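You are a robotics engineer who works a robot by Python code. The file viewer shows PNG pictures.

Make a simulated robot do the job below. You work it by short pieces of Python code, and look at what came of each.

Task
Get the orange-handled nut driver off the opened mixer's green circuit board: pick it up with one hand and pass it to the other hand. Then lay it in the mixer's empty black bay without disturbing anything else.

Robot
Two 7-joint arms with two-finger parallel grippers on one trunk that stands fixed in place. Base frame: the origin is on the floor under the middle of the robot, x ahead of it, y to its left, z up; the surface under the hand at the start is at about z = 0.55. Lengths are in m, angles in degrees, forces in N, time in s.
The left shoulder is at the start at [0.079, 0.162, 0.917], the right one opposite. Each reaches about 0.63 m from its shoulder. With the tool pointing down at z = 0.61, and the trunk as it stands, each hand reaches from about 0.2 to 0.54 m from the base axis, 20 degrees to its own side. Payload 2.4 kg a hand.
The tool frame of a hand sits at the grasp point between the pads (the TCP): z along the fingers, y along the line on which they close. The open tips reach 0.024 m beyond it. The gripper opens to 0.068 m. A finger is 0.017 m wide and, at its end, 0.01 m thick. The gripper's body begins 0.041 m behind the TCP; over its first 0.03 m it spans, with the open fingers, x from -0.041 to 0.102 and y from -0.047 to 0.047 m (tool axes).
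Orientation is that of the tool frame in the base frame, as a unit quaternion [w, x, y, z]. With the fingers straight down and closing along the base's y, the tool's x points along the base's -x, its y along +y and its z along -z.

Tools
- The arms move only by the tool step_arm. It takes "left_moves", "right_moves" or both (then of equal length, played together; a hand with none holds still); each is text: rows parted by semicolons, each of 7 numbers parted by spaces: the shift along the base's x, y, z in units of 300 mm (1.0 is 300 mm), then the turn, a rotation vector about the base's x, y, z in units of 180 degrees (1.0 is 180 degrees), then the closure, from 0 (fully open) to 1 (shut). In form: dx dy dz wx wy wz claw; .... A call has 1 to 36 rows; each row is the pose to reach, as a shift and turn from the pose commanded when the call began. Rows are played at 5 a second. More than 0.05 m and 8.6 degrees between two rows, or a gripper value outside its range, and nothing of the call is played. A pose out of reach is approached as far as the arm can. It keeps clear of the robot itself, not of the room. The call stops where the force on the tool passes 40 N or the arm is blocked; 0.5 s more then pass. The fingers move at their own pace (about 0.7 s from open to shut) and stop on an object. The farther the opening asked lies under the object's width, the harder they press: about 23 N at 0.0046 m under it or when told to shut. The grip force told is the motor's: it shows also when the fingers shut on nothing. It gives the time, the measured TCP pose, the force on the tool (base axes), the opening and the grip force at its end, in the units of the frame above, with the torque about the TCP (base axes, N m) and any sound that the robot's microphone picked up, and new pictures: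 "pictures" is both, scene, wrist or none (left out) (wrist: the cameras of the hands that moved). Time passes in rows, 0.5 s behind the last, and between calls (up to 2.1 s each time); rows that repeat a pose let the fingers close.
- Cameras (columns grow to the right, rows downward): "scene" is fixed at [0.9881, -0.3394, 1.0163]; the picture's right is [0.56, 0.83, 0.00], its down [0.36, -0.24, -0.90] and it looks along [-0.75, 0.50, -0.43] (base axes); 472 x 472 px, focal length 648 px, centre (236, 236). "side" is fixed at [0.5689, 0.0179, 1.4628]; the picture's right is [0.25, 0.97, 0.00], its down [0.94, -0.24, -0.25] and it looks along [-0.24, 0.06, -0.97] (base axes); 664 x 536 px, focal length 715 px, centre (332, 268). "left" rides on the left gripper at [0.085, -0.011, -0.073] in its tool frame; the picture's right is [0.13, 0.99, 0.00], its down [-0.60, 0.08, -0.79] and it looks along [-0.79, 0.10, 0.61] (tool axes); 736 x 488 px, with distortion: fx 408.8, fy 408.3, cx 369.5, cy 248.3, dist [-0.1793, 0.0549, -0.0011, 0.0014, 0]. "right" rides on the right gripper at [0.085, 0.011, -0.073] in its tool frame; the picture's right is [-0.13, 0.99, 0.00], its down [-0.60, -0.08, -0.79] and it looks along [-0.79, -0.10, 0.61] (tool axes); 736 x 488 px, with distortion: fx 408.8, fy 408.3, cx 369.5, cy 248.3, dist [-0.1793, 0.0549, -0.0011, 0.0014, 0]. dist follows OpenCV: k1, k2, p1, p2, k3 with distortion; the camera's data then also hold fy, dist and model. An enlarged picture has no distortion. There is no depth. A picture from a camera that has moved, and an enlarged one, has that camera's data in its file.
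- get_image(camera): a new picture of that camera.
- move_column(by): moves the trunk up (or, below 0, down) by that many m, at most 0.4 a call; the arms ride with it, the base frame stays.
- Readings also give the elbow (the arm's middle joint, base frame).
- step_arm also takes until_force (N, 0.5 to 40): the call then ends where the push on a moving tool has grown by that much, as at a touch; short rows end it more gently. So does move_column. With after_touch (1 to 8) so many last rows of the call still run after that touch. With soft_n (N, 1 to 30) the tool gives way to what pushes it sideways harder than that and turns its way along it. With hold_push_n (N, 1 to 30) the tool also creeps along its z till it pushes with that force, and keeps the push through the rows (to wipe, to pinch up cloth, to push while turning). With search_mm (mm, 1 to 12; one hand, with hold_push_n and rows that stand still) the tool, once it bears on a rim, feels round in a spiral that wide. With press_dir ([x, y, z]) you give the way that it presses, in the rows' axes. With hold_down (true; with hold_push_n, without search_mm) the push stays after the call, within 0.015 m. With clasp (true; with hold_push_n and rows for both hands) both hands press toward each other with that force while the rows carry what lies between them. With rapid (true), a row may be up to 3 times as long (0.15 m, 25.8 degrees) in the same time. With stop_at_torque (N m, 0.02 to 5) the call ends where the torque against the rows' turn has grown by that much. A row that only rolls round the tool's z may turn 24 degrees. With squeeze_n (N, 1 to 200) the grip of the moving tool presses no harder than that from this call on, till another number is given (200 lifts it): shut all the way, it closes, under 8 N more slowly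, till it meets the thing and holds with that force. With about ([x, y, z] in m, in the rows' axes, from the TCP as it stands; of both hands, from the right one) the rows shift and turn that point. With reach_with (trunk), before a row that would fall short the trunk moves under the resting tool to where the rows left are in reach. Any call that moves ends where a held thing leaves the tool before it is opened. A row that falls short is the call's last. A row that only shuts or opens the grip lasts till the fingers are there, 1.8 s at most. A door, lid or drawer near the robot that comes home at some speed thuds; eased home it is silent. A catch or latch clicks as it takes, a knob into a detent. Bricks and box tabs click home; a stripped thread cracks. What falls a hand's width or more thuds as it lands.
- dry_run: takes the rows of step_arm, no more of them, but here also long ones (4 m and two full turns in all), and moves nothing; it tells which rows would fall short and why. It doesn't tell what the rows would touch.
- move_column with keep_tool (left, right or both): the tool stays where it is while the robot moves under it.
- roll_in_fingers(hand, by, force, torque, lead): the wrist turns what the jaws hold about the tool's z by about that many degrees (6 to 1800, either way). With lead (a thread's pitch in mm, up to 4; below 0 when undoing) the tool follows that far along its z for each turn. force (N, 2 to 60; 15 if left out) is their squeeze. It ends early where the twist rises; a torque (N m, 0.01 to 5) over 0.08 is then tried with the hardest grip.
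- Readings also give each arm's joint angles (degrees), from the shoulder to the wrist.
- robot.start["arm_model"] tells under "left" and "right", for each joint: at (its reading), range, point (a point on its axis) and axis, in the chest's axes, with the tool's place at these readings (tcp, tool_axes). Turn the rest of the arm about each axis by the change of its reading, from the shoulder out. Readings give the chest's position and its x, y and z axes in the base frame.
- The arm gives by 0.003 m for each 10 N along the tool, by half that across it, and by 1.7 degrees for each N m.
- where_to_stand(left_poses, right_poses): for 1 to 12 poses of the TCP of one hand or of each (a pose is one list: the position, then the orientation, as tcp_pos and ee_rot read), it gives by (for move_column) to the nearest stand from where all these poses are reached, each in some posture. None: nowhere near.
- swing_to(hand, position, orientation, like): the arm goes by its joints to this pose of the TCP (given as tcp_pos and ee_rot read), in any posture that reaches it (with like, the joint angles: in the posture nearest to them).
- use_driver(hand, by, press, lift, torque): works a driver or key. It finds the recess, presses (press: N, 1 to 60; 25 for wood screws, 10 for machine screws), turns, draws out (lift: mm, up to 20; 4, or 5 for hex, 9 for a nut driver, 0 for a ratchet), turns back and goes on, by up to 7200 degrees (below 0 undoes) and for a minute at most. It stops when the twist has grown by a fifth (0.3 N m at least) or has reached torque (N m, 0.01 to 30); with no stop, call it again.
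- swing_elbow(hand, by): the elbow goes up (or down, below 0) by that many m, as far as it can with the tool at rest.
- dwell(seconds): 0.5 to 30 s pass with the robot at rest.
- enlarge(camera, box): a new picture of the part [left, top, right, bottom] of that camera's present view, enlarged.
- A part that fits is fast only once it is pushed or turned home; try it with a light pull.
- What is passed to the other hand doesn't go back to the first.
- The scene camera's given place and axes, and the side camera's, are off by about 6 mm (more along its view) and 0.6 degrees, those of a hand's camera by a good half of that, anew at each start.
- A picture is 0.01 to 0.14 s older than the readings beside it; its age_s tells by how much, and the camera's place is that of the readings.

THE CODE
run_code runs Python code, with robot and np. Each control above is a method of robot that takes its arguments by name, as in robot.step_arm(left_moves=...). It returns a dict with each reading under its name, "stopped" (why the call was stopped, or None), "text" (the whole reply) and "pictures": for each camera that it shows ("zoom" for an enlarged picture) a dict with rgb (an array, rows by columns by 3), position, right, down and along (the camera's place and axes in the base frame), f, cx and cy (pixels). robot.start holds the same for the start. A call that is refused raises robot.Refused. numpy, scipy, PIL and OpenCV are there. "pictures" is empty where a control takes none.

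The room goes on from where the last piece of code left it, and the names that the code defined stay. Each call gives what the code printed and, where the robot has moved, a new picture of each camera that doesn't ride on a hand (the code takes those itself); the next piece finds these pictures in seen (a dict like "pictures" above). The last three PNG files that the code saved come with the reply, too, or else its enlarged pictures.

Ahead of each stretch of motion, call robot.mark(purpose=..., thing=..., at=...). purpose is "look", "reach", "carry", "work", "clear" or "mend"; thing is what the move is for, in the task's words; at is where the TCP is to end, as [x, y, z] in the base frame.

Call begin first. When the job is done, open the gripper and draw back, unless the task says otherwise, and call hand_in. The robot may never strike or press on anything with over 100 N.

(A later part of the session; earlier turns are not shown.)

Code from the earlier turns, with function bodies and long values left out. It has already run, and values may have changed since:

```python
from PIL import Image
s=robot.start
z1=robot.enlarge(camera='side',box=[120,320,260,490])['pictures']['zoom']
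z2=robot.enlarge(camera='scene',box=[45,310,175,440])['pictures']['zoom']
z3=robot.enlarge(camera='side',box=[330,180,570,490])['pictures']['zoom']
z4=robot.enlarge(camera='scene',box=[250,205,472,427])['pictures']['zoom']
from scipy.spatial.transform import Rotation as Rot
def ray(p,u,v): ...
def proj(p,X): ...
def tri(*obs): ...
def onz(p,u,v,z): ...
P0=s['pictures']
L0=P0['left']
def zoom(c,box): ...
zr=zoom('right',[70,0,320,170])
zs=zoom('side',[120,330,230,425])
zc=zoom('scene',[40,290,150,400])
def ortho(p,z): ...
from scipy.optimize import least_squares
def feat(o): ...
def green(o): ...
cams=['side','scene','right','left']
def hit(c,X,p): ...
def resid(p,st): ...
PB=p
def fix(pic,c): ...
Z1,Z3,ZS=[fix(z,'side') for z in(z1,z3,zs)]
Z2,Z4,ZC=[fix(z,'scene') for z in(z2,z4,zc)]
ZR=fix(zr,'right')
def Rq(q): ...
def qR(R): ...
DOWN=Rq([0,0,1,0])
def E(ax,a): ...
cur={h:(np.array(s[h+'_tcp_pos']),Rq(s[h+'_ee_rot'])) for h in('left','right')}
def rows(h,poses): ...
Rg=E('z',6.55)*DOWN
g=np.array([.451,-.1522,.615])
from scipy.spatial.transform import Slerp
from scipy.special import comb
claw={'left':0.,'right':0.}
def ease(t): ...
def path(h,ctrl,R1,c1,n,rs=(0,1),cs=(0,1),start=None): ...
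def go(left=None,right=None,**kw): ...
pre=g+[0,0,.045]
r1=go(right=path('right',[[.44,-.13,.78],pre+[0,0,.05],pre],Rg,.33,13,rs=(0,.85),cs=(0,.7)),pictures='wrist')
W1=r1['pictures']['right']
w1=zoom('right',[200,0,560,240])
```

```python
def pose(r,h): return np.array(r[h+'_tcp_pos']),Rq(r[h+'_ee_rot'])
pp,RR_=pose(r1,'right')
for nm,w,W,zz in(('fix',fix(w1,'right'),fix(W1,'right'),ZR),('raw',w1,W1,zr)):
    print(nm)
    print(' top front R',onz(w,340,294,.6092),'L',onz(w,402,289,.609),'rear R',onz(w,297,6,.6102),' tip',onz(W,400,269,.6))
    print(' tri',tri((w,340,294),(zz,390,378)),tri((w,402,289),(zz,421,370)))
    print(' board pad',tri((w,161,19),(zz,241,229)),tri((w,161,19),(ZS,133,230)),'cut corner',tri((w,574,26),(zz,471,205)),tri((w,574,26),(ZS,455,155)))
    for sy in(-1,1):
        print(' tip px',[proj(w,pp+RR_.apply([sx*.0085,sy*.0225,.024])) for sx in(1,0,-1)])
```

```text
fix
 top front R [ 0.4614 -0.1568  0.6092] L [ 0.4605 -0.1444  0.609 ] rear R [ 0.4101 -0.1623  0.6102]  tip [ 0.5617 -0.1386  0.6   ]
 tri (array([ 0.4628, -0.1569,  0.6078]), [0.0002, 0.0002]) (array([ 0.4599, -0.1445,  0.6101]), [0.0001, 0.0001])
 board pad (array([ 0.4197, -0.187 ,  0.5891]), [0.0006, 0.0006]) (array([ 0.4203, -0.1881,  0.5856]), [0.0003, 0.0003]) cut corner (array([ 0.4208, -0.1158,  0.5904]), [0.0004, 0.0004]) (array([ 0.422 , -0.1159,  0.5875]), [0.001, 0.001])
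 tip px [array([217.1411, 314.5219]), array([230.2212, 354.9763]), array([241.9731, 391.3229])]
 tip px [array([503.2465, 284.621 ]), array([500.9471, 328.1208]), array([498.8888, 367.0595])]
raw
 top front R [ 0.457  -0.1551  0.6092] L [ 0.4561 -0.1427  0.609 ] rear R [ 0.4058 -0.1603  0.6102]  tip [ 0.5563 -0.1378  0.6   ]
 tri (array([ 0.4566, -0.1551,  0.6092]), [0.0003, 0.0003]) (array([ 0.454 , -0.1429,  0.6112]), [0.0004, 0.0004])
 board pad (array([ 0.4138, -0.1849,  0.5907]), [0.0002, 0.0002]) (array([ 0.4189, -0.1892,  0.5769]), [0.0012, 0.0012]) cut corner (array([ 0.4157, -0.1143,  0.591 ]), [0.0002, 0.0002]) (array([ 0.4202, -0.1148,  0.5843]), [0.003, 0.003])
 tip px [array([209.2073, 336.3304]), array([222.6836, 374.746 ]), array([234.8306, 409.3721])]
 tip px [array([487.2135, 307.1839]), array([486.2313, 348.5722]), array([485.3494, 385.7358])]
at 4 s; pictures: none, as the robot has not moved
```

```python
g=np.array([.4515,-.1513,.6142])
r2=go(right=path('right',[g],Rg,.33,8),until_force=5,pictures='wrist')
Image.fromarray(r2['pictures']['right']['rgb']).save('a.png')
zc2=zoom('scene',[30,290,170,430]);Image.fromarray(zc2['rgb']).resize((944,944),Image.LANCZOS).save('b.png')
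```

```text
clock: 6.0
left_tcp_pos: [0.2573, 0.2783, 0.8487]
left_ee_rot: [-0.001, 0.0, 1.0, -0.002]
left_wrist_force: [0.8, -0.5, 0.3]
left_ft_torque: [0.02, 0.03, 0.01]
left_finger_gap: 0.0679
left_finger_force: 0.1
left_joint angles: [42.2, 115.5, -12.9, 133.8, 118.0, -86.5, 33.9]
left_elbow: [0.0558, 0.3835, 1.016]
right_tcp_pos: [0.4507, -0.153, 0.6144]
right_ee_rot: [-0.002, -0.057, 0.998, -0.001]
right_wrist_force: [0.2, -0.8, 0.0]
right_ft_torque: [0.02, -0.03, 0.02]
right_finger_gap: 0.045
right_finger_force: 0.1
right_joint angles: [93.4, 34.6, -105.8, 77.6, -94.3, 67.0, -141.6]
right_elbow: [0.2829, -0.2752, 0.8732]
right joints allow a turn about the tool's z of: [310.0, -30.0]
trunk travel left (down, up): [-0.135, 0.715]
chest position: [0.0624, 0.0005, 0.9217]
chest axes: [[0.9692, -0.0002, -0.2462], [0.0, 1.0, -0.0009], [0.2462, 0.0008, 0.9692]]
at 6 s; pictures: scene, side, a.png, b.png
```

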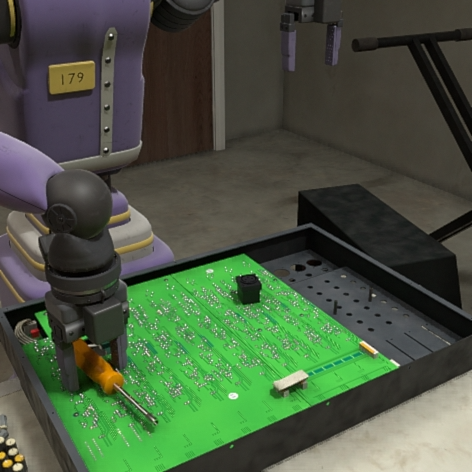

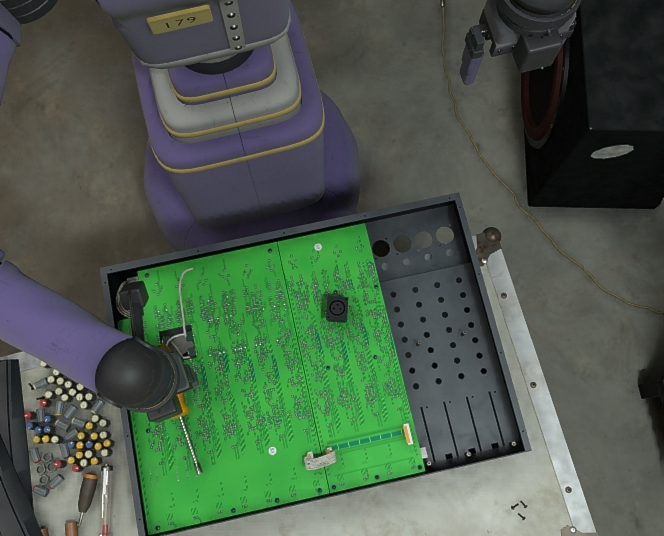

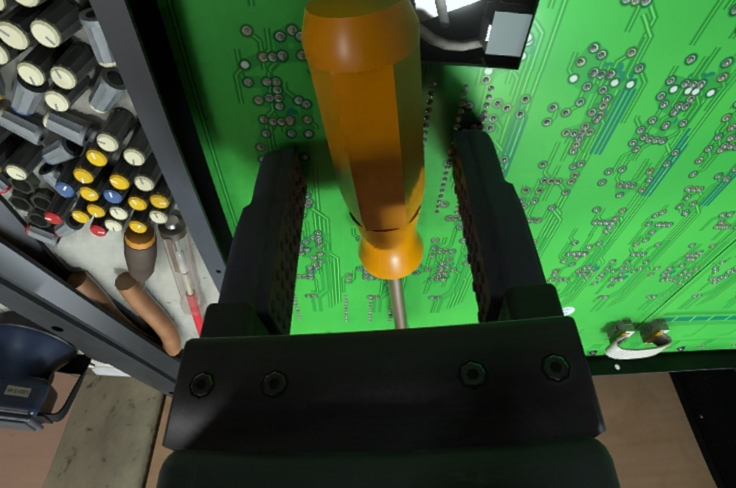

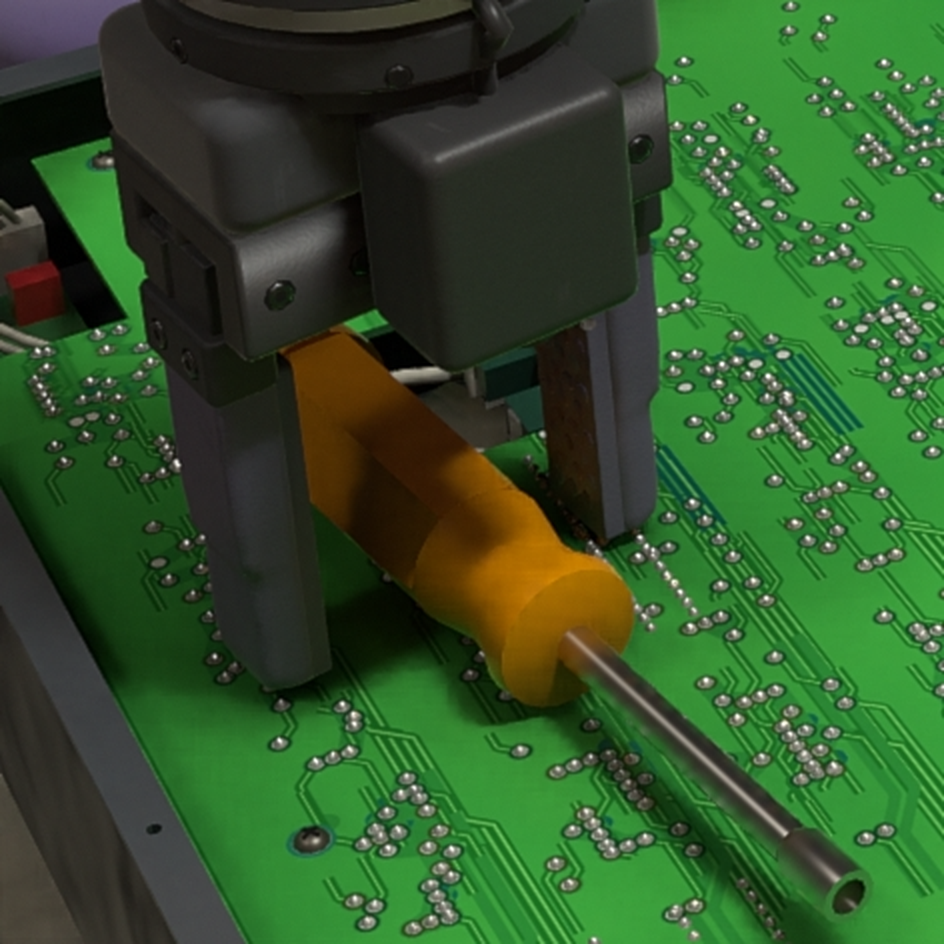

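```python
r3=go(right=[(g,Rg,1.)],pictures='wrist')
Image.fromarray(r3['pictures']['right']['rgb']).save('a.png')
zc2=zoom('scene',[30,290,170,430]);Image.fromarray(zc2['rgb']).resize((944,944),Image.LANCZOS).save('b.png')
```

```text
clock: 6.7
left_tcp_pos: [0.2572, 0.2784, 0.8487]
left_ee_rot: [-0.001, 0.0, 1.0, -0.002]
left_wrist_force: [0.7, -0.1, -1.0]
left_mean force: [0.09, -0.35, 0.06]
left_ft_torque: [-0.02, 0.03, 0.01]
left_finger_gap: 0.0679
left_finger_force: 0.1
left_joint angles: [42.1, 115.5, -12.9, 133.8, 118.0, -86.5, 33.9]
left_elbow: [0.0558, 0.3835, 1.016]
right_tcp_pos: [0.451, -0.1529, 0.614]
right_ee_rot: [-0.002, -0.057, 0.998, 0.002]
right_wrist_force: [0.6, 0.2, 0.1]
right_mean force: [-0.14, 0.11, 0.62]
right_ft_torque: [0.03, -0.06, 0.0]
right_finger_gap: 0.0223
right_finger_force: 23.0
right_joint angles: [93.3, 34.8, -105.7, 77.5, -94.2, 66.6, -141.8]
right_elbow: [0.2833, -0.2763, 0.8723]
right joints allow a turn about the tool's z of: [310.0, -30.0]
trunk travel left (down, up): [-0.135, 0.715]
chest position: [0.0622, 0.0006, 0.9217]
chest axes: [[0.9693, -0.0002, -0.246], [0.0, 1.0, -0.001], [0.246, 0.0009, 0.9693]]
at 7 s; pictures: scene, side, a.png, b.png
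```

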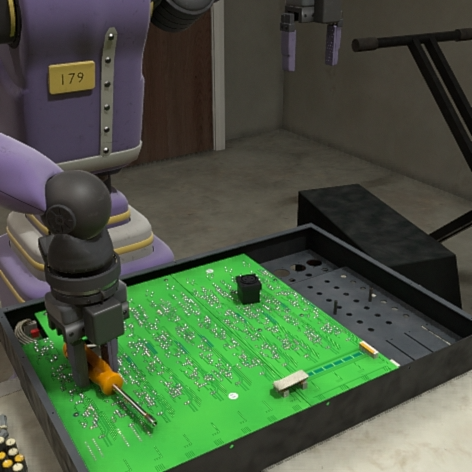

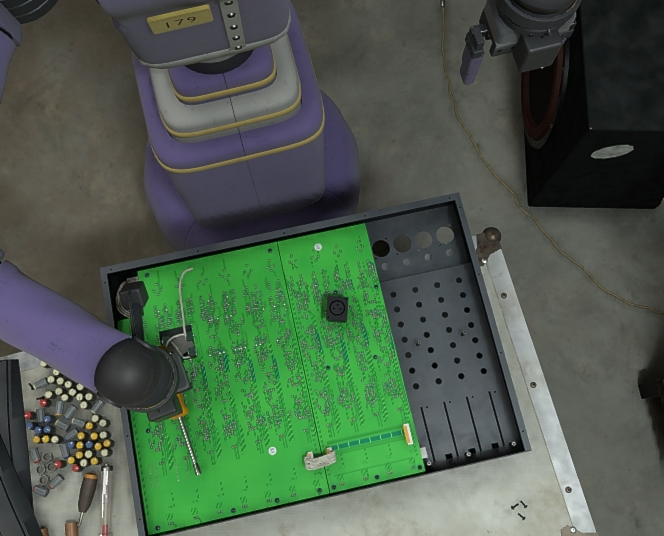

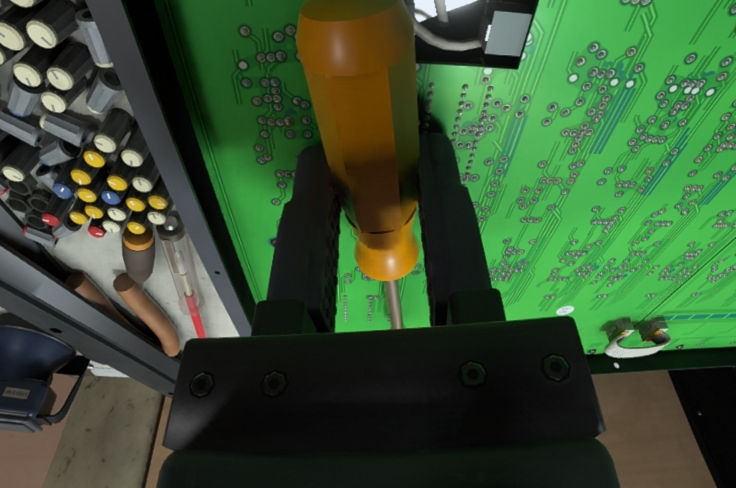

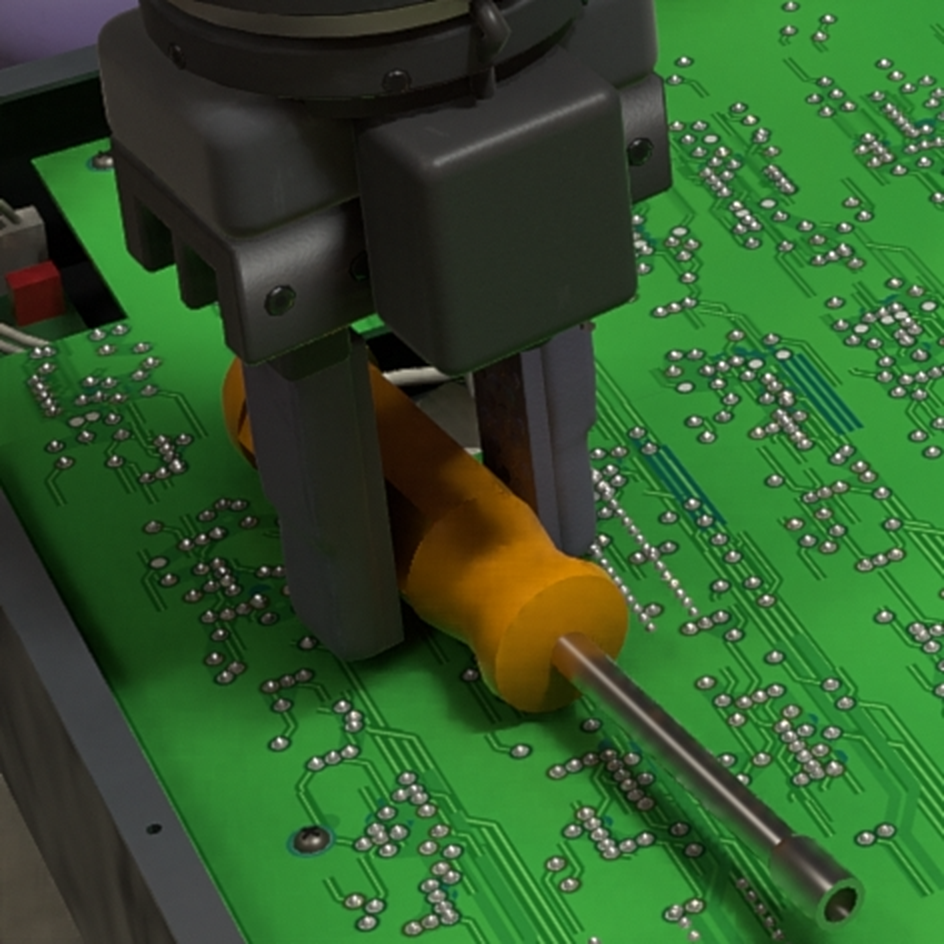

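```python
def plan(Hc,aR,aL):
    Hc=np.array(Hc);RR=E('x',aR)*DOWN;RL=E('x',aL)*DOWN
    pR=Hc-RR.apply([0,0,.015]);pL=Hc+[-.03,0,0]-RL.apply([0,0,.015]);pL0=pL-RL.apply([0,0,.055])
    rr=path('right',[g+[0,0,.10],pR+[.01,-.10,.02],pR],RR,1,16,rs=(.2,1))
    ll=path('left',[[.36,.22,.82],pL0-RL.apply([0,0,.05]),pL0],RL,.33,16,rs=(0,.95),cs=(.2,.8))
    return RR,RL,pR,pL,rr,ll
Rp=E('z',-2.3)*DOWN
for Hc in([.42,.02,.72],[.43,.02,.72],[.44,.02,.73],[.43,.04,.71],[.45,.02,.72]):
  for aR,aL in((60,-60),(55,-65)):
    RR,RL,pR,pL,rr,ll=plan(Hc,aR,aL)
    pR1=pR-RR.apply([0,0,.08]);pp=np.array([.428,.187,.63])
    l2=path('left',[pL+[0,.10,.02],pp+[0,0,.08],pp],Rp,1,14,rs=(0,.85),start=(pL,RL,1))
    ll=ll+[(pL,RL,.33),(pL,RL,1)]+l2+[(pp-[0,0,.045],Rp,1)]
    rr=rr+[(pR,RR,1)]+[(pR1,RR,.3)]*16
    print(Hc,aR,robot.dry_run(left_moves=rows('left',ll),right_moves=rows('right',rr))['text'])
```

```text
[0.42, 0.02, 0.72] 60 left hand would fall short: row 17, 18, 19, 33 (row 17: joint 1, 5 at its end (1 is at the shoulder); short by 0.035 m and 0.0 degrees; another posture of the arm reaches the last pose; with reach_with the robot looks for a place from which the rows are in reach)
[0.42, 0.02, 0.72] 55 left hand would fall short: row 14, 15, 16, 17, 18, 19, 20, 33 (row 14: joint 1, 5 at its end (1 is at the shoulder); short by 0.006 m and 2.0 degrees; another posture of the arm reaches the last pose; with reach_with the robot looks for a place from which the rows are in reach)
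[0.43, 0.02, 0.72] 60 left hand would fall short: row 17, 18, 19, 33 (row 17: joint 1, 5 at its end (1 is at the shoulder); short by 0.044 m and 0.0 degrees; another posture of the arm reaches the last pose; with reach_with the robot looks for a place from which the rows are in reach)
[0.43, 0.02, 0.72] 55 left hand would fall short: row 14, 15, 16, 17, 18, 19, 20, 33 (row 14: joint 1, 5 at its end (1 is at the shoulder); short by 0.009 m and 3.0 degrees; another posture of the arm reaches the last pose; with reach_with the robot looks for a place from which the rows are in reach)
[0.44, 0.02, 0.73] 60 left hand would fall short: row 17, 18, 19, 33 (row 17: joint 1, 5 at its end (1 is at the shoulder); short by 0.037 m and 0.0 degrees; another posture of the arm reaches the last pose; with reach_with the robot looks for a place from which the rows are in reach)
[0.44, 0.02, 0.73] 55 left hand would fall short: row 14, 15, 16, 17, 18, 19, 20, 33 (row 14: joint 1, 5 at its end (1 is at the shoulder); short by 0.008 m and 2.0 degrees; another posture of the arm reaches the last pose; with reach_with the robot looks for a place from which the rows are in reach)
[0.43, 0.04, 0.71] 60 left hand would fall short: row 17, 18, 19, 33 (row 17: joint 1, 5 at its end (1 is at the shoulder); short by 0.055 m and 0.0 degrees; another posture of the arm reaches the last pose; with reach_with the robot looks for a place from which the rows are in reach)
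[0.43, 0.04, 0.71] 55 left hand would fall short: row 13, 14, 15, 16, 17, 18, 19, 20, 33 (row 13: joint 1, 5 at its end (1 is at the shoulder); short by 0.003 m and 1.0 degrees; another posture of the arm reaches the last pose; with reach_with the robot looks for a place from which the rows are in reach)
[0.45, 0.02, 0.72] 60 left hand would fall short: row 15, 16, 17, 18, 19, 20, 33 (row 15: joint 1, 5 at its end (1 is at the shoulder); short by 0.004 m and 1.0 degrees; another posture of the arm reaches the last pose; with reach_with the robot looks for a place from which the rows are in reach)
[0.45, 0.02, 0.72] 55 left hand would fall short: row 13, 14, 15, 16, 17, 18, 19, 20, 33 (row 13: joint 1, 5 at its end (1 is at the shoulder); short by 0.005 m and 2.0 degrees; another posture of the arm reaches the last pose; with reach_with the robot looks for a place from which the rows are in reach)
at 7 s; pictures: scene, side
```

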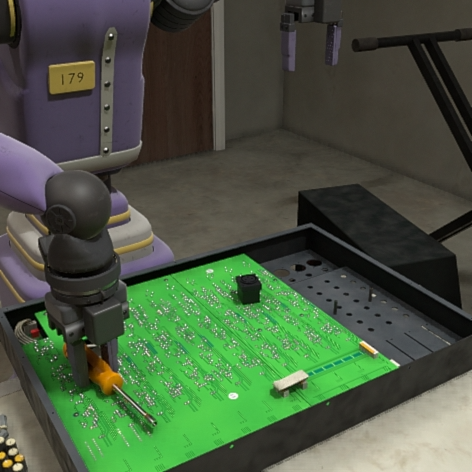

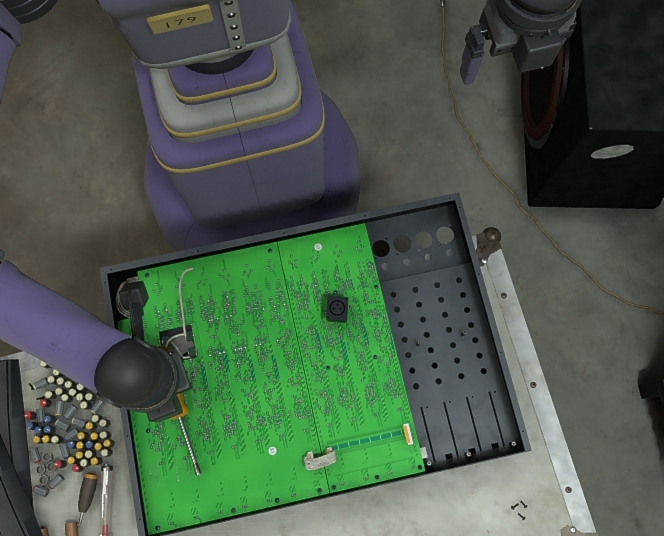

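```python
AM=s['arm_model'];CP=np.array(r3['chest position']);CA=np.array(r3['chest axes']).T
def fk(h,q):
    m=AM[h];p=np.array(m['tcp']);R=np.array(m['tool_axes']).T;el=np.array(m['point'][3])
    for i in range(6,-1,-1):
        a=np.array(m['axis'][i]);Ri=Rot.from_rotvec(a/np.linalg.norm(a)*np.radians(q[i]-m['at'][i])).as_matrix();o=np.array(m['point'][i])
        p=o+Ri@(p-o);R=Ri@R
        if i<3: el=o+Ri@(el-o)
    return CP+CA@p,Rot.from_matrix(CA@R),CP+CA@el
print(fk('right',r3['right_joint angles'])[::2])
def ik(h,p,R,q0,w=.002):
    lo,hi=np.array(AM[h]['range']).T;q0=np.array(q0,float)
    def f(q):
        a,b,_=fk(h,q);return np.r_[(a-p)*1000,np.degrees((b*R.inv()).as_rotvec())*3,(q-q0)*w]
    so=least_squares(f,np.clip(q0,lo+1,hi-1),bounds=(lo,hi));return so.x,np.linalg.norm(so.fun[:6])
RR,RL,pR,pL,rr,ll=plan([.42,.02,.73],60,-60)
ql=r3['left_joint angles']
for q0 in(ql,[93,40,-100,90,90,-60,30],[80,60,-60,100,100,-60,30],[60,60,-50,100,110,-60,30]):
    print(q0)
    for n,p,R in(('start',*cur['left']),('pre',ll[-1][0],RL),('hand',pL,RL),('place',np.array([.428,.187,.59]),Rp)):
        q,e=ik('left',p,R,q0);print('  ',n,q.round(),round(e,2),fk('left',q)[2])
```

```text
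(array([ 0.4454, -0.1538,  0.6172]), array([ 0.2828, -0.2789,  0.8713]))
[42.1, 115.5, -12.9, 133.8, 118.0, -86.5, 33.9]
   start [ 39. 115. -11. 132. 117. -87.  33.] 0.0 [0.0594 0.3807 1.0147]
   pre [ 53.  48. -36. 103. 110. -70.  33.] 0.0 [0.2006 0.3297 0.7983]
   hand [ 52.  40. -41. 103. 101. -65.  37.] 0.0 [0.2121 0.3031 0.7779]
   place [ 61.  38. -59.  79.  58. -85.  32.] 0.0 [0.2339 0.2903 0.7888]
[93, 40, -100, 90, 90, -60, 30]
   start [ 117.   92.  -75.  132.  109. -111.   44.] 0.0 [0.0925 0.4012 0.9283]
   pre [ 82.  60. -78. 103. 132. -51.  21.] 0.0 [0.2114 0.355  0.8699]
   hand [ 78.  51. -79. 103. 124. -44.  26.] 0.0 [0.2327 0.3312 0.8487]
   place [  89.   41. -107.   79.   83.  -63.   40.] 0.0 [0.2664 0.2981 0.8607]
[80, 60, -60, 100, 100, -60, 30]
   start [  90.   92.  -48.  132.  110. -109.   43.] 0.0 [0.0904 0.4011 0.9322]
   pre [ 67.  56. -58. 103. 122. -59.  27.] 0.0 [0.2058 0.3484 0.8383]
   hand [ 66.  48. -62. 103. 113. -52.  32.] 0.0 [0.2236 0.3241 0.8182]
   place [ 75.  42. -84.  79.  71. -74.  37.] 0.0 [0.2505 0.3008 0.8265]
[60, 60, -50, 100, 110, -60, 30]
   start [  73.   93.  -33.  132.  110. -108.   43.] 0.0 [0.0882 0.4009 0.9366]
   pre [ 61.  54. -49. 103. 117. -63.  30.] 0.0 [0.2035 0.3429 0.8234]
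   hand [ 61.  46. -54. 103. 109. -57.  34.] 0.0 [0.2194 0.3183 0.8039]
   place [ 70.  41. -76.  79.  67. -77.  36.] 0.0 [0.245  0.2989 0.8142]
at 7 s; pictures: none, as the robot has not moved
```

```python
qg,_=ik('left',ll[-1][0],RL,[82,60,-78,103,132,-51,21])
for t in np.linspace(0,1,9):
    a,b,e=fk('left',np.array(ql)*(1-t)+qg*t);print(a,b.apply([0,0,1]),e)
print('stand end',tri((fix(P0['scene'],'scene'),355,45),(fix(L0,'left'),615,10)))
print('xlr top',tri((fix(P0['scene'],'scene'),248,279),(fix(P0['side'],'side'),336,308)))
print(ll[-1][0],pR,pL)
pR1=pR-RR.apply([0,0,.08])
print(robot.dry_run(right_moves=rows('right',rr+[(pR1,RR,.3)]))['text'])
for p_,R_,c in rr: print(p_,np.degrees((R_*DOWN.inv()).as_rotvec()))
```

```text
[0.2503 0.2759 0.8492] [ 0.0023  0.0002 -1.    ] [0.0533 0.3796 1.0159]
[0.2676 0.262  0.8346] [ 0.0348 -0.2094 -0.9772] [0.0607 0.391  0.9872]
[0.2867 0.2448 0.8221] [ 0.0603 -0.3937 -0.9172] [0.073  0.3982 0.9597]
[0.3066 0.2243 0.8112] [ 0.0743 -0.5467 -0.8341] [0.0899 0.401  0.9344]
[0.3266 0.2004 0.8015] [ 0.0756 -0.6662 -0.7419] [0.1105 0.3995 0.9123]
[0.3457 0.1735 0.7926] [ 0.0656 -0.7539 -0.6537] [0.134  0.3939 0.8943]
[0.3629 0.1439 0.7839] [ 0.0471 -0.8135 -0.5797] [0.1594 0.3843 0.8811]
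[0.3778 0.1125 0.7748] [ 0.0238 -0.8495 -0.5271] [0.1856 0.3712 0.8728]
[0.39   0.0806 0.765 ] [ 0.    -0.866 -0.5  ] [0.2114 0.3549 0.8696]
stand end (array([0.2188, 0.3624, 0.8237]), [0.0339, 0.0339])
xlr top (array([0.4123, 0.0641, 0.6168]), [0.0003, 0.0003])
[0.39   0.0806 0.765 ] [0.42   0.007  0.7375] [0.39   0.033  0.7375]
every row is in reach
[ 0.4515 -0.1513  0.6175] [0.   0.   6.55]
[ 0.4514 -0.151   0.6268] [0.   0.   6.55]
[ 0.451  -0.1498  0.6404] [0.   0.   6.55]
[ 0.4501 -0.1471  0.6569] [0.6745 0.     6.4832]
[ 0.4484 -0.1421  0.6745] [3.2291 0.     6.2289]
[ 0.4461 -0.1343  0.6919] [7.364  0.     5.8126]
[ 0.443  -0.1235  0.7076] [12.7351 -0.      5.2633]
[ 0.4395 -0.1096  0.7208] [18.9983  0.      4.6105]
[ 0.4357 -0.0932  0.7309] [25.8095  0.      3.8854]
[ 0.4319 -0.0749  0.7377] [32.825   0.      3.1218]
[ 0.4284 -0.0556  0.7413] [39.7015  0.      2.3569]
[ 0.4254 -0.0367  0.7423] [46.0958  0.      1.6305]
[ 0.423  -0.0196  0.7414] [51.6653  0.      0.9859]
[ 0.4214 -0.0056  0.7397] [56.0674  0.      0.4684]
[0.4203 0.0037 0.7381] [58.9597 -0.      0.1245]
[0.42   0.007  0.7375] [60. -0. -0.]
at 7 s; pictures: scene, side
```

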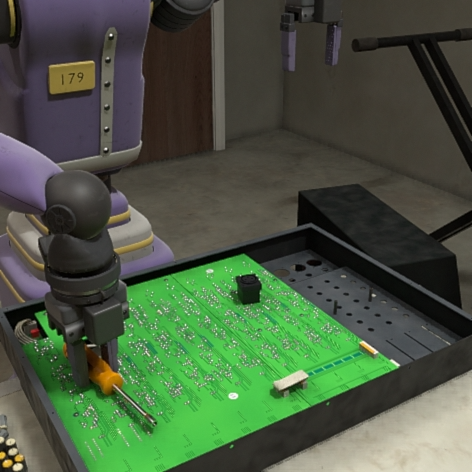

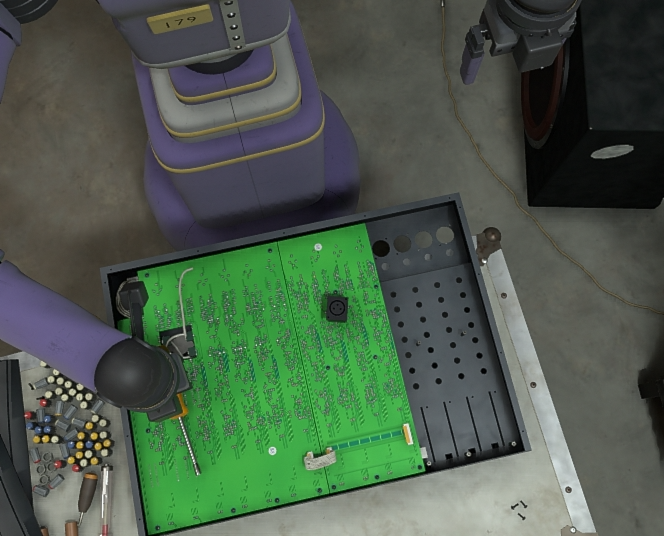

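```python
o,d=ray(fix(P0['scene'],'scene'),355,45)
for t in np.arange(.9,1.7,.1): X=o+d*t;print(X,proj(fix(P0['side'],'side'),X))
print('foot',onz(fix(L0,'left'),615,10,.02))
zz=zoom('side',[450,0,664,170]);Image.fromarray((255*(zz['rgb']/255)**.55).astype('u1')).save('a.png')
```

```text
[0.3417 0.2828 0.8662] [547.4126 122.7247]
[0.2706 0.3513 0.8503] [585.8219  48.1414]
[0.1996 0.4199 0.8344] [620.3853 -18.974 ]
[0.1285 0.4884 0.8185] [651.653  -79.6897]
[0.0575 0.557  0.8026] [ 680.0749 -134.8794]
[-0.0135  0.6256  0.7868] [ 706.0226 -185.2647]
[-0.0846  0.6941  0.7709] [ 729.8057 -231.4468]
[-0.1556  0.7627  0.755 ] [ 751.6842 -273.9305]
foot [0.4201 0.8363 0.02  ]
at 7 s; pictures: a.png
```

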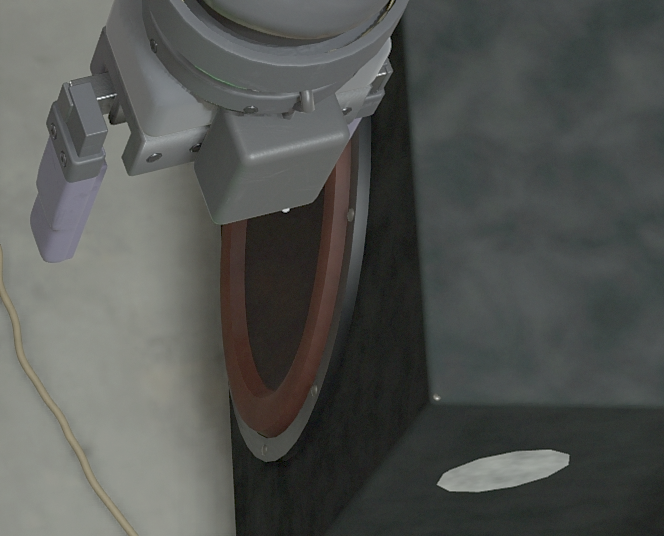

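```python
robot.mark(purpose='carry',thing='orange-handled nut driver',at=pR.tolist())
r4=go(right=rr,pictures='wrist')
Image.fromarray(r4['pictures']['right']['rgb']).save('a.png')
c=proj(fix(P0['side'],'side'),[.445,.02,.73]);zs4=zoom('side',[int(c[0]-110),int(c[1]-90),int(c[0]+110),int(c[1]+90)])
c=proj(fix(P0['scene'],'scene'),[.445,.02,.73]);zc4=zoom('scene',[int(c[0]-80),int(c[1]-80),int(c[0]+80),int(c[1]+80)])
Image.fromarray(zs4['rgb']).save('b.png');Image.fromarray(zc4['rgb']).resize((944,944),Image.LANCZOS).save('c.png')
```

```text
clock: 10.2
left_tcp_pos: [0.2573, 0.2784, 0.8486]
left_ee_rot: [-0.001, 0.0, 1.0, -0.002]
left_wrist_force: [0.5, 0.1, -0.1]
left_ft_torque: [-0.01, -0.01, 0.0]
left_finger_gap: 0.0679
left_finger_force: 0.1
left_joint angles: [42.1, 115.5, -12.9, 133.8, 118.0, -86.4, 33.9]
left_elbow: [0.0558, 0.3835, 1.016]
right_tcp_pos: [0.4193, 0.0072, 0.7391]
right_ee_rot: [0.0, 0.0, 0.865, 0.501]
right_wrist_force: [-0.2, -0.3, -0.7]
right_ft_torque: [-0.01, 0.02, -0.01]
right_finger_gap: 0.0223
right_finger_force: 23.4
right_joint angles: [81.0, 40.9, -79.8, 94.8, -58.4, 43.6, -150.6]
right_elbow: [0.2647, -0.3004, 0.8443]
right joints allow a turn about the tool's z of: [360.0, -20.0]
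trunk travel left (down, up): [-0.135, 0.715]
chest position: [0.0648, 0.0008, 0.9225]
chest axes: [[0.9693, -0.0003, -0.2458], [0.0, 1.0, -0.0011], [0.2458, 0.001, 0.9693]]
at 10 s; pictures: scene, side, a.png, b.png, c.png
```

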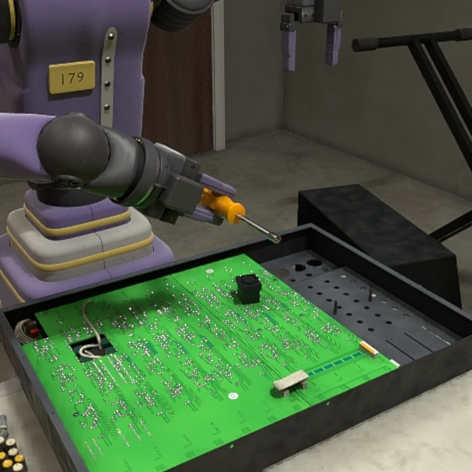

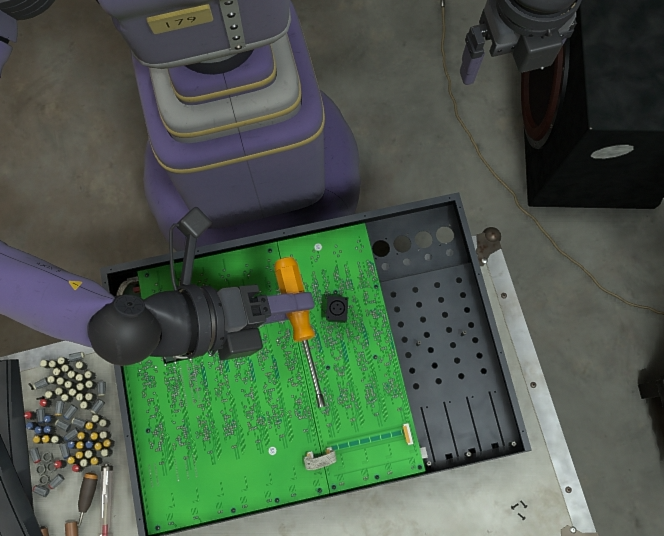

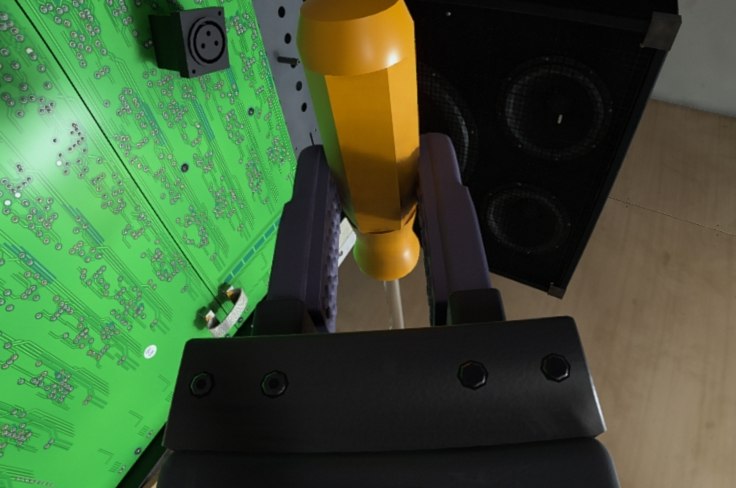

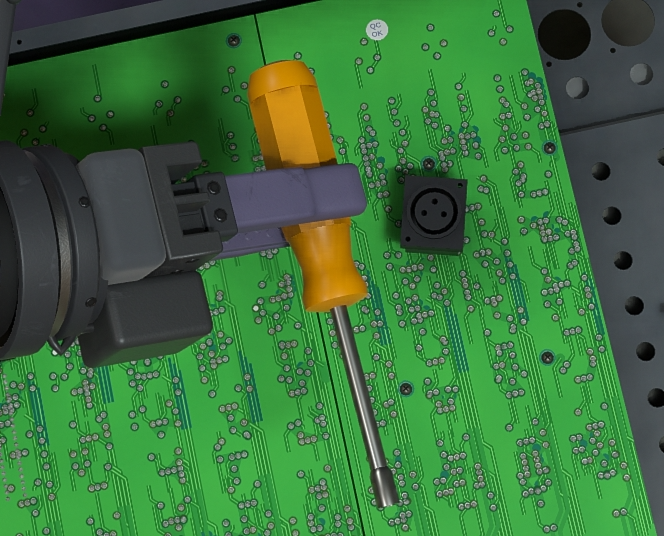

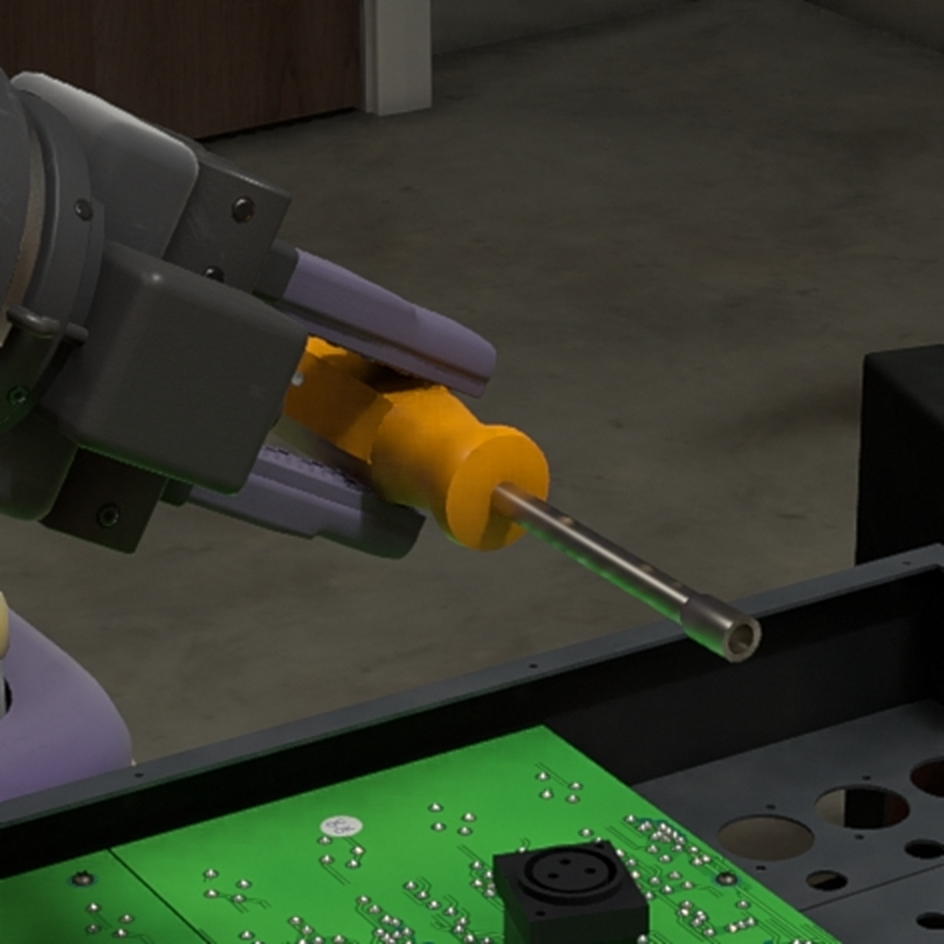

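```python
A,B=fix(zs4,'side'),fix(zc4,'scene')
print('tip',tri((A,388,504),(B,742/2,638/2)),'entry',tri((A,337,305),(B,503/2,497/2)),'butt',onz(A,277,63,.731))
pL0=ll[-1][0]
robot.mark(purpose='reach',thing='orange-handled nut driver in the right hand',at=pL.tolist())
r5=robot.swing_to(hand='left',position=pL0.tolist(),orientation=[float(x) for x in qR(RL)],like=[float(x) for x in qg])
print(r5['text']);cur['left']=(pL0,RL)
L5=robot.get_image(camera='left')['pictures']['left'];Image.fromarray(L5['rgb']).save('a.png')
R5=robot.get_image(camera='right')['pictures']['right'];Image.fromarray(R5['rgb']).save('c.png')
def zat(cam,X,hw):
    c=proj(fix(P0[cam],cam),X);k=.8 if cam=='side' else 1
    return zoom(cam,[int(c[0]-hw),int(c[1]-hw*k),int(c[0]+hw),int(c[1]+hw*k)])
zs5=zat('side',[.42,.03,.73],110);Image.fromarray(zs5['rgb']).save('b.png')
```

```text
tip (array([0.5283, 0.0181, 0.7306]), [0.0003, 0.0003]) entry (array([0.4574, 0.0181, 0.7303]), [0.0002, 0.0002]) butt [0.3671 0.0186 0.731 ]
clock: 12.2
left_tcp_pos: [0.3922, 0.0806, 0.7637]
left_ee_rot: [0.001, 0.0, 0.865, -0.501]
left_wrist_force: [0.0, -0.2, 0.4]
left_ft_torque: [-0.03, 0.0, -0.02]
left_finger_gap: 0.0679
left_finger_force: 0.1
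left_joint angles: [78.4, 60.4, -73.3, 105.6, 129.2, -51.7, 23.1]
left_elbow: [0.2096, 0.3591, 0.8644]
right_tcp_pos: [0.4186, 0.0049, 0.739]
right_ee_rot: [0.0, 0.0, 0.865, 0.501]
right_wrist_force: [-0.2, 0.2, -0.5]
right_ft_torque: [-0.01, 0.03, 0.0]
right_finger_gap: 0.0223
right_finger_force: 22.5
right_joint angles: [81.2, 41.1, -79.9, 95.3, -58.6, 43.4, -150.4]
right_elbow: [0.2653, -0.299, 0.845]
trunk travel left (down, up): [-0.135, 0.715]
chest position: [0.0654, 0.0009, 0.9211]
chest axes: [[0.9689, -0.0002, -0.2473], [0.0, 1.0, -0.0006], [0.2473, 0.0006, 0.9689]]
at 12 s; pictures: scene, side, a.png, c.png, b.png
```

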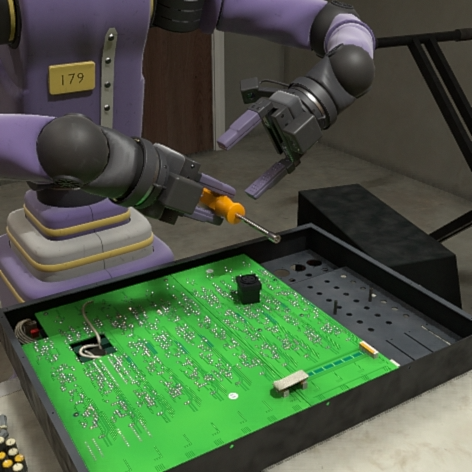

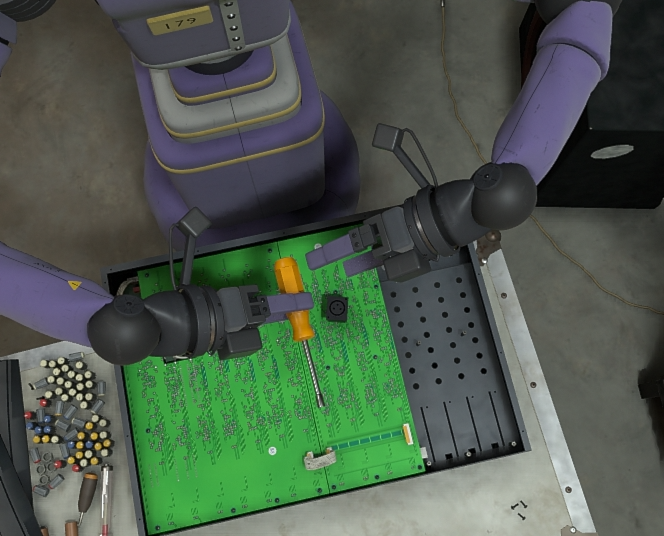

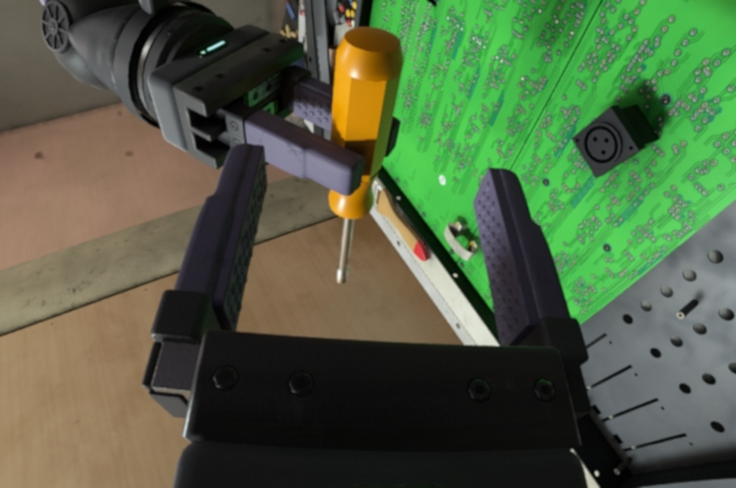

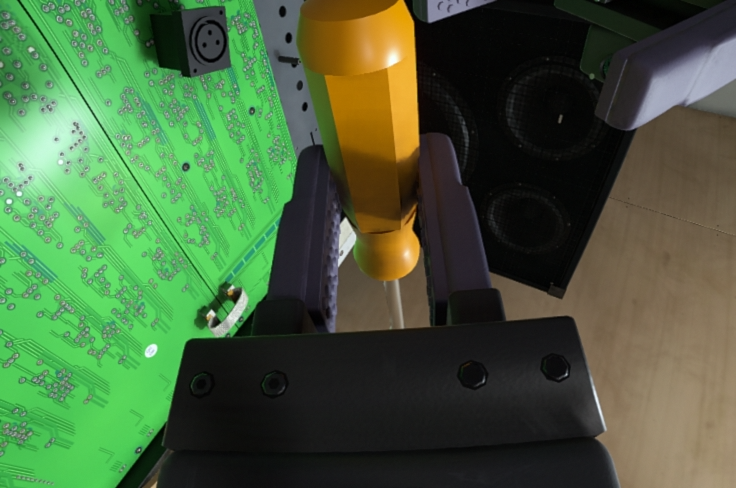

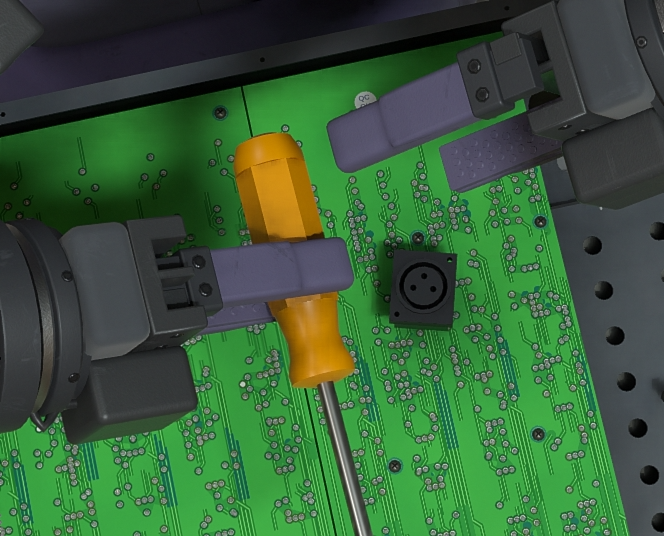

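```python
pl,Rl=pose(r5,'left');Lf=fix(L5,'left');A5=fix(zs5,'side')
for X in([.368,.018,.7305],[.4574,.018,.7303],[.5283,.018,.7306]): print(proj(Lf,X),proj(L5,X))
b=tri((Lf,371,39),(A5,264,137));print('butt',b,Rl.inv().apply(b[0]-pl))
b=tri((Lf,341,280),(A,388,504));print('tip',b,Rl.inv().apply(b[0]-pl))
for sy in(-1,1): print(proj(Lf,pl+Rl.apply([.0085,sy*.034,.024])),proj(L5,pl+Rl.apply([.0085,sy*.034,.024])))
print('upper tip in side',proj(A5,pl+Rl.apply([0,-.034,.024])),'lower',proj(A5,pl+Rl.apply([0,.034,.024])))
pL=np.array([.388,.018,.7305])-RL.apply([0,0,.015]);pp=np.array([.428,.187,.63])
l2=path('left',[pL+[0,.10,.02],pp+[0,0,.08],pp],Rp,1,14,rs=(0,.85),start=(pL,RL,1))
print(robot.dry_run(left_moves=rows('left',[(pL,RL,.33),(pL,RL,1)]+l2+[(pp-[0,0,.045],Rp,1)]),right_moves=rows('right',[(pR,RR,1)]+[(pR1,RR,.3)]*16))['text'])
```

```text
[369.1806  35.0048] [371.7559  32.1278]
[348.4567 204.7188] [348.6154 204.4194]
[339.3355 279.2901] [338.4619 280.0887]
butt (array([0.3682, 0.0189, 0.7307]), [0.0009, 0.0009]) [ 0.0241 -0.0021  0.0699]
tip (array([0.5283, 0.0183, 0.7298]), [0.0005, 0.0005]) [-0.136  -0.0015  0.0711]
[257.9924 143.5561] [259.2753 139.8661]
[477.7159 164.2771] [481.4541 162.397 ]
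upper tip in side [343.5614 148.8979] lower [440.6188 167.5293]
every row is in reach
at 12 s; pictures: scene, side
```

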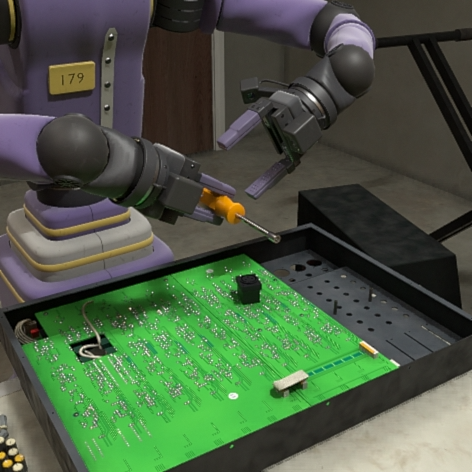

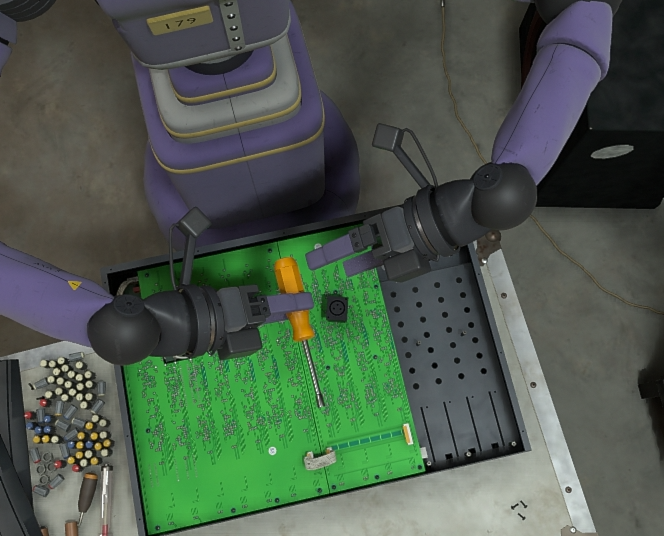

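```python
pL=pL0+RL.apply([.002,-.0033,.056])
r6=go(left=path('left',[pL],RL,.36,7,cs=(0,.5)),pictures='wrist')
L6=r6['pictures']['left'];Image.fromarray(L6['rgb']).save('a.png')
R6=robot.get_image(camera='right')['pictures']['right'];Image.fromarray(R6['rgb']).save('c.png')
zs6=zat('side',[.41,.02,.73],75);Image.fromarray(zs6['rgb']).save('b.png')
```

```text
clock: 14.6
left_tcp_pos: [0.3895, 0.0318, 0.7401]
left_ee_rot: [-0.003, -0.001, 0.865, -0.501]
left_wrist_force: [1.2, 0.4, 0.5]
left_ft_torque: [0.02, 0.02, 0.01]
left_finger_gap: 0.0432
left_finger_force: 0.1
left_joint angles: [77.1, 52.0, -77.0, 106.1, 121.1, -43.8, 29.4]
left_elbow: [0.2302, 0.3348, 0.8484]
right_tcp_pos: [0.4187, 0.0046, 0.7389]
right_ee_rot: [0.0, 0.0, 0.865, 0.501]
right_wrist_force: [-0.1, -0.8, -1.0]
right_ft_torque: [0.0, -0.01, 0.02]
right_finger_gap: 0.0223
right_finger_force: 22.6
right_joint angles: [81.2, 41.1, -79.9, 95.3, -58.6, 43.4, -150.4]
right_elbow: [0.2653, -0.299, 0.845]
left joints allow a turn about the tool's z of: [210.0, -170.0]
trunk travel left (down, up): [-0.135, 0.715]
chest position: [0.0655, 0.0006, 0.9211]
chest axes: [[0.9689, -0.0001, -0.2474], [0.0, 1.0, -0.0003], [0.2474, 0.0003, 0.9689]]
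at 15 s; pictures: scene, side, a.png, c.png, b.png
```

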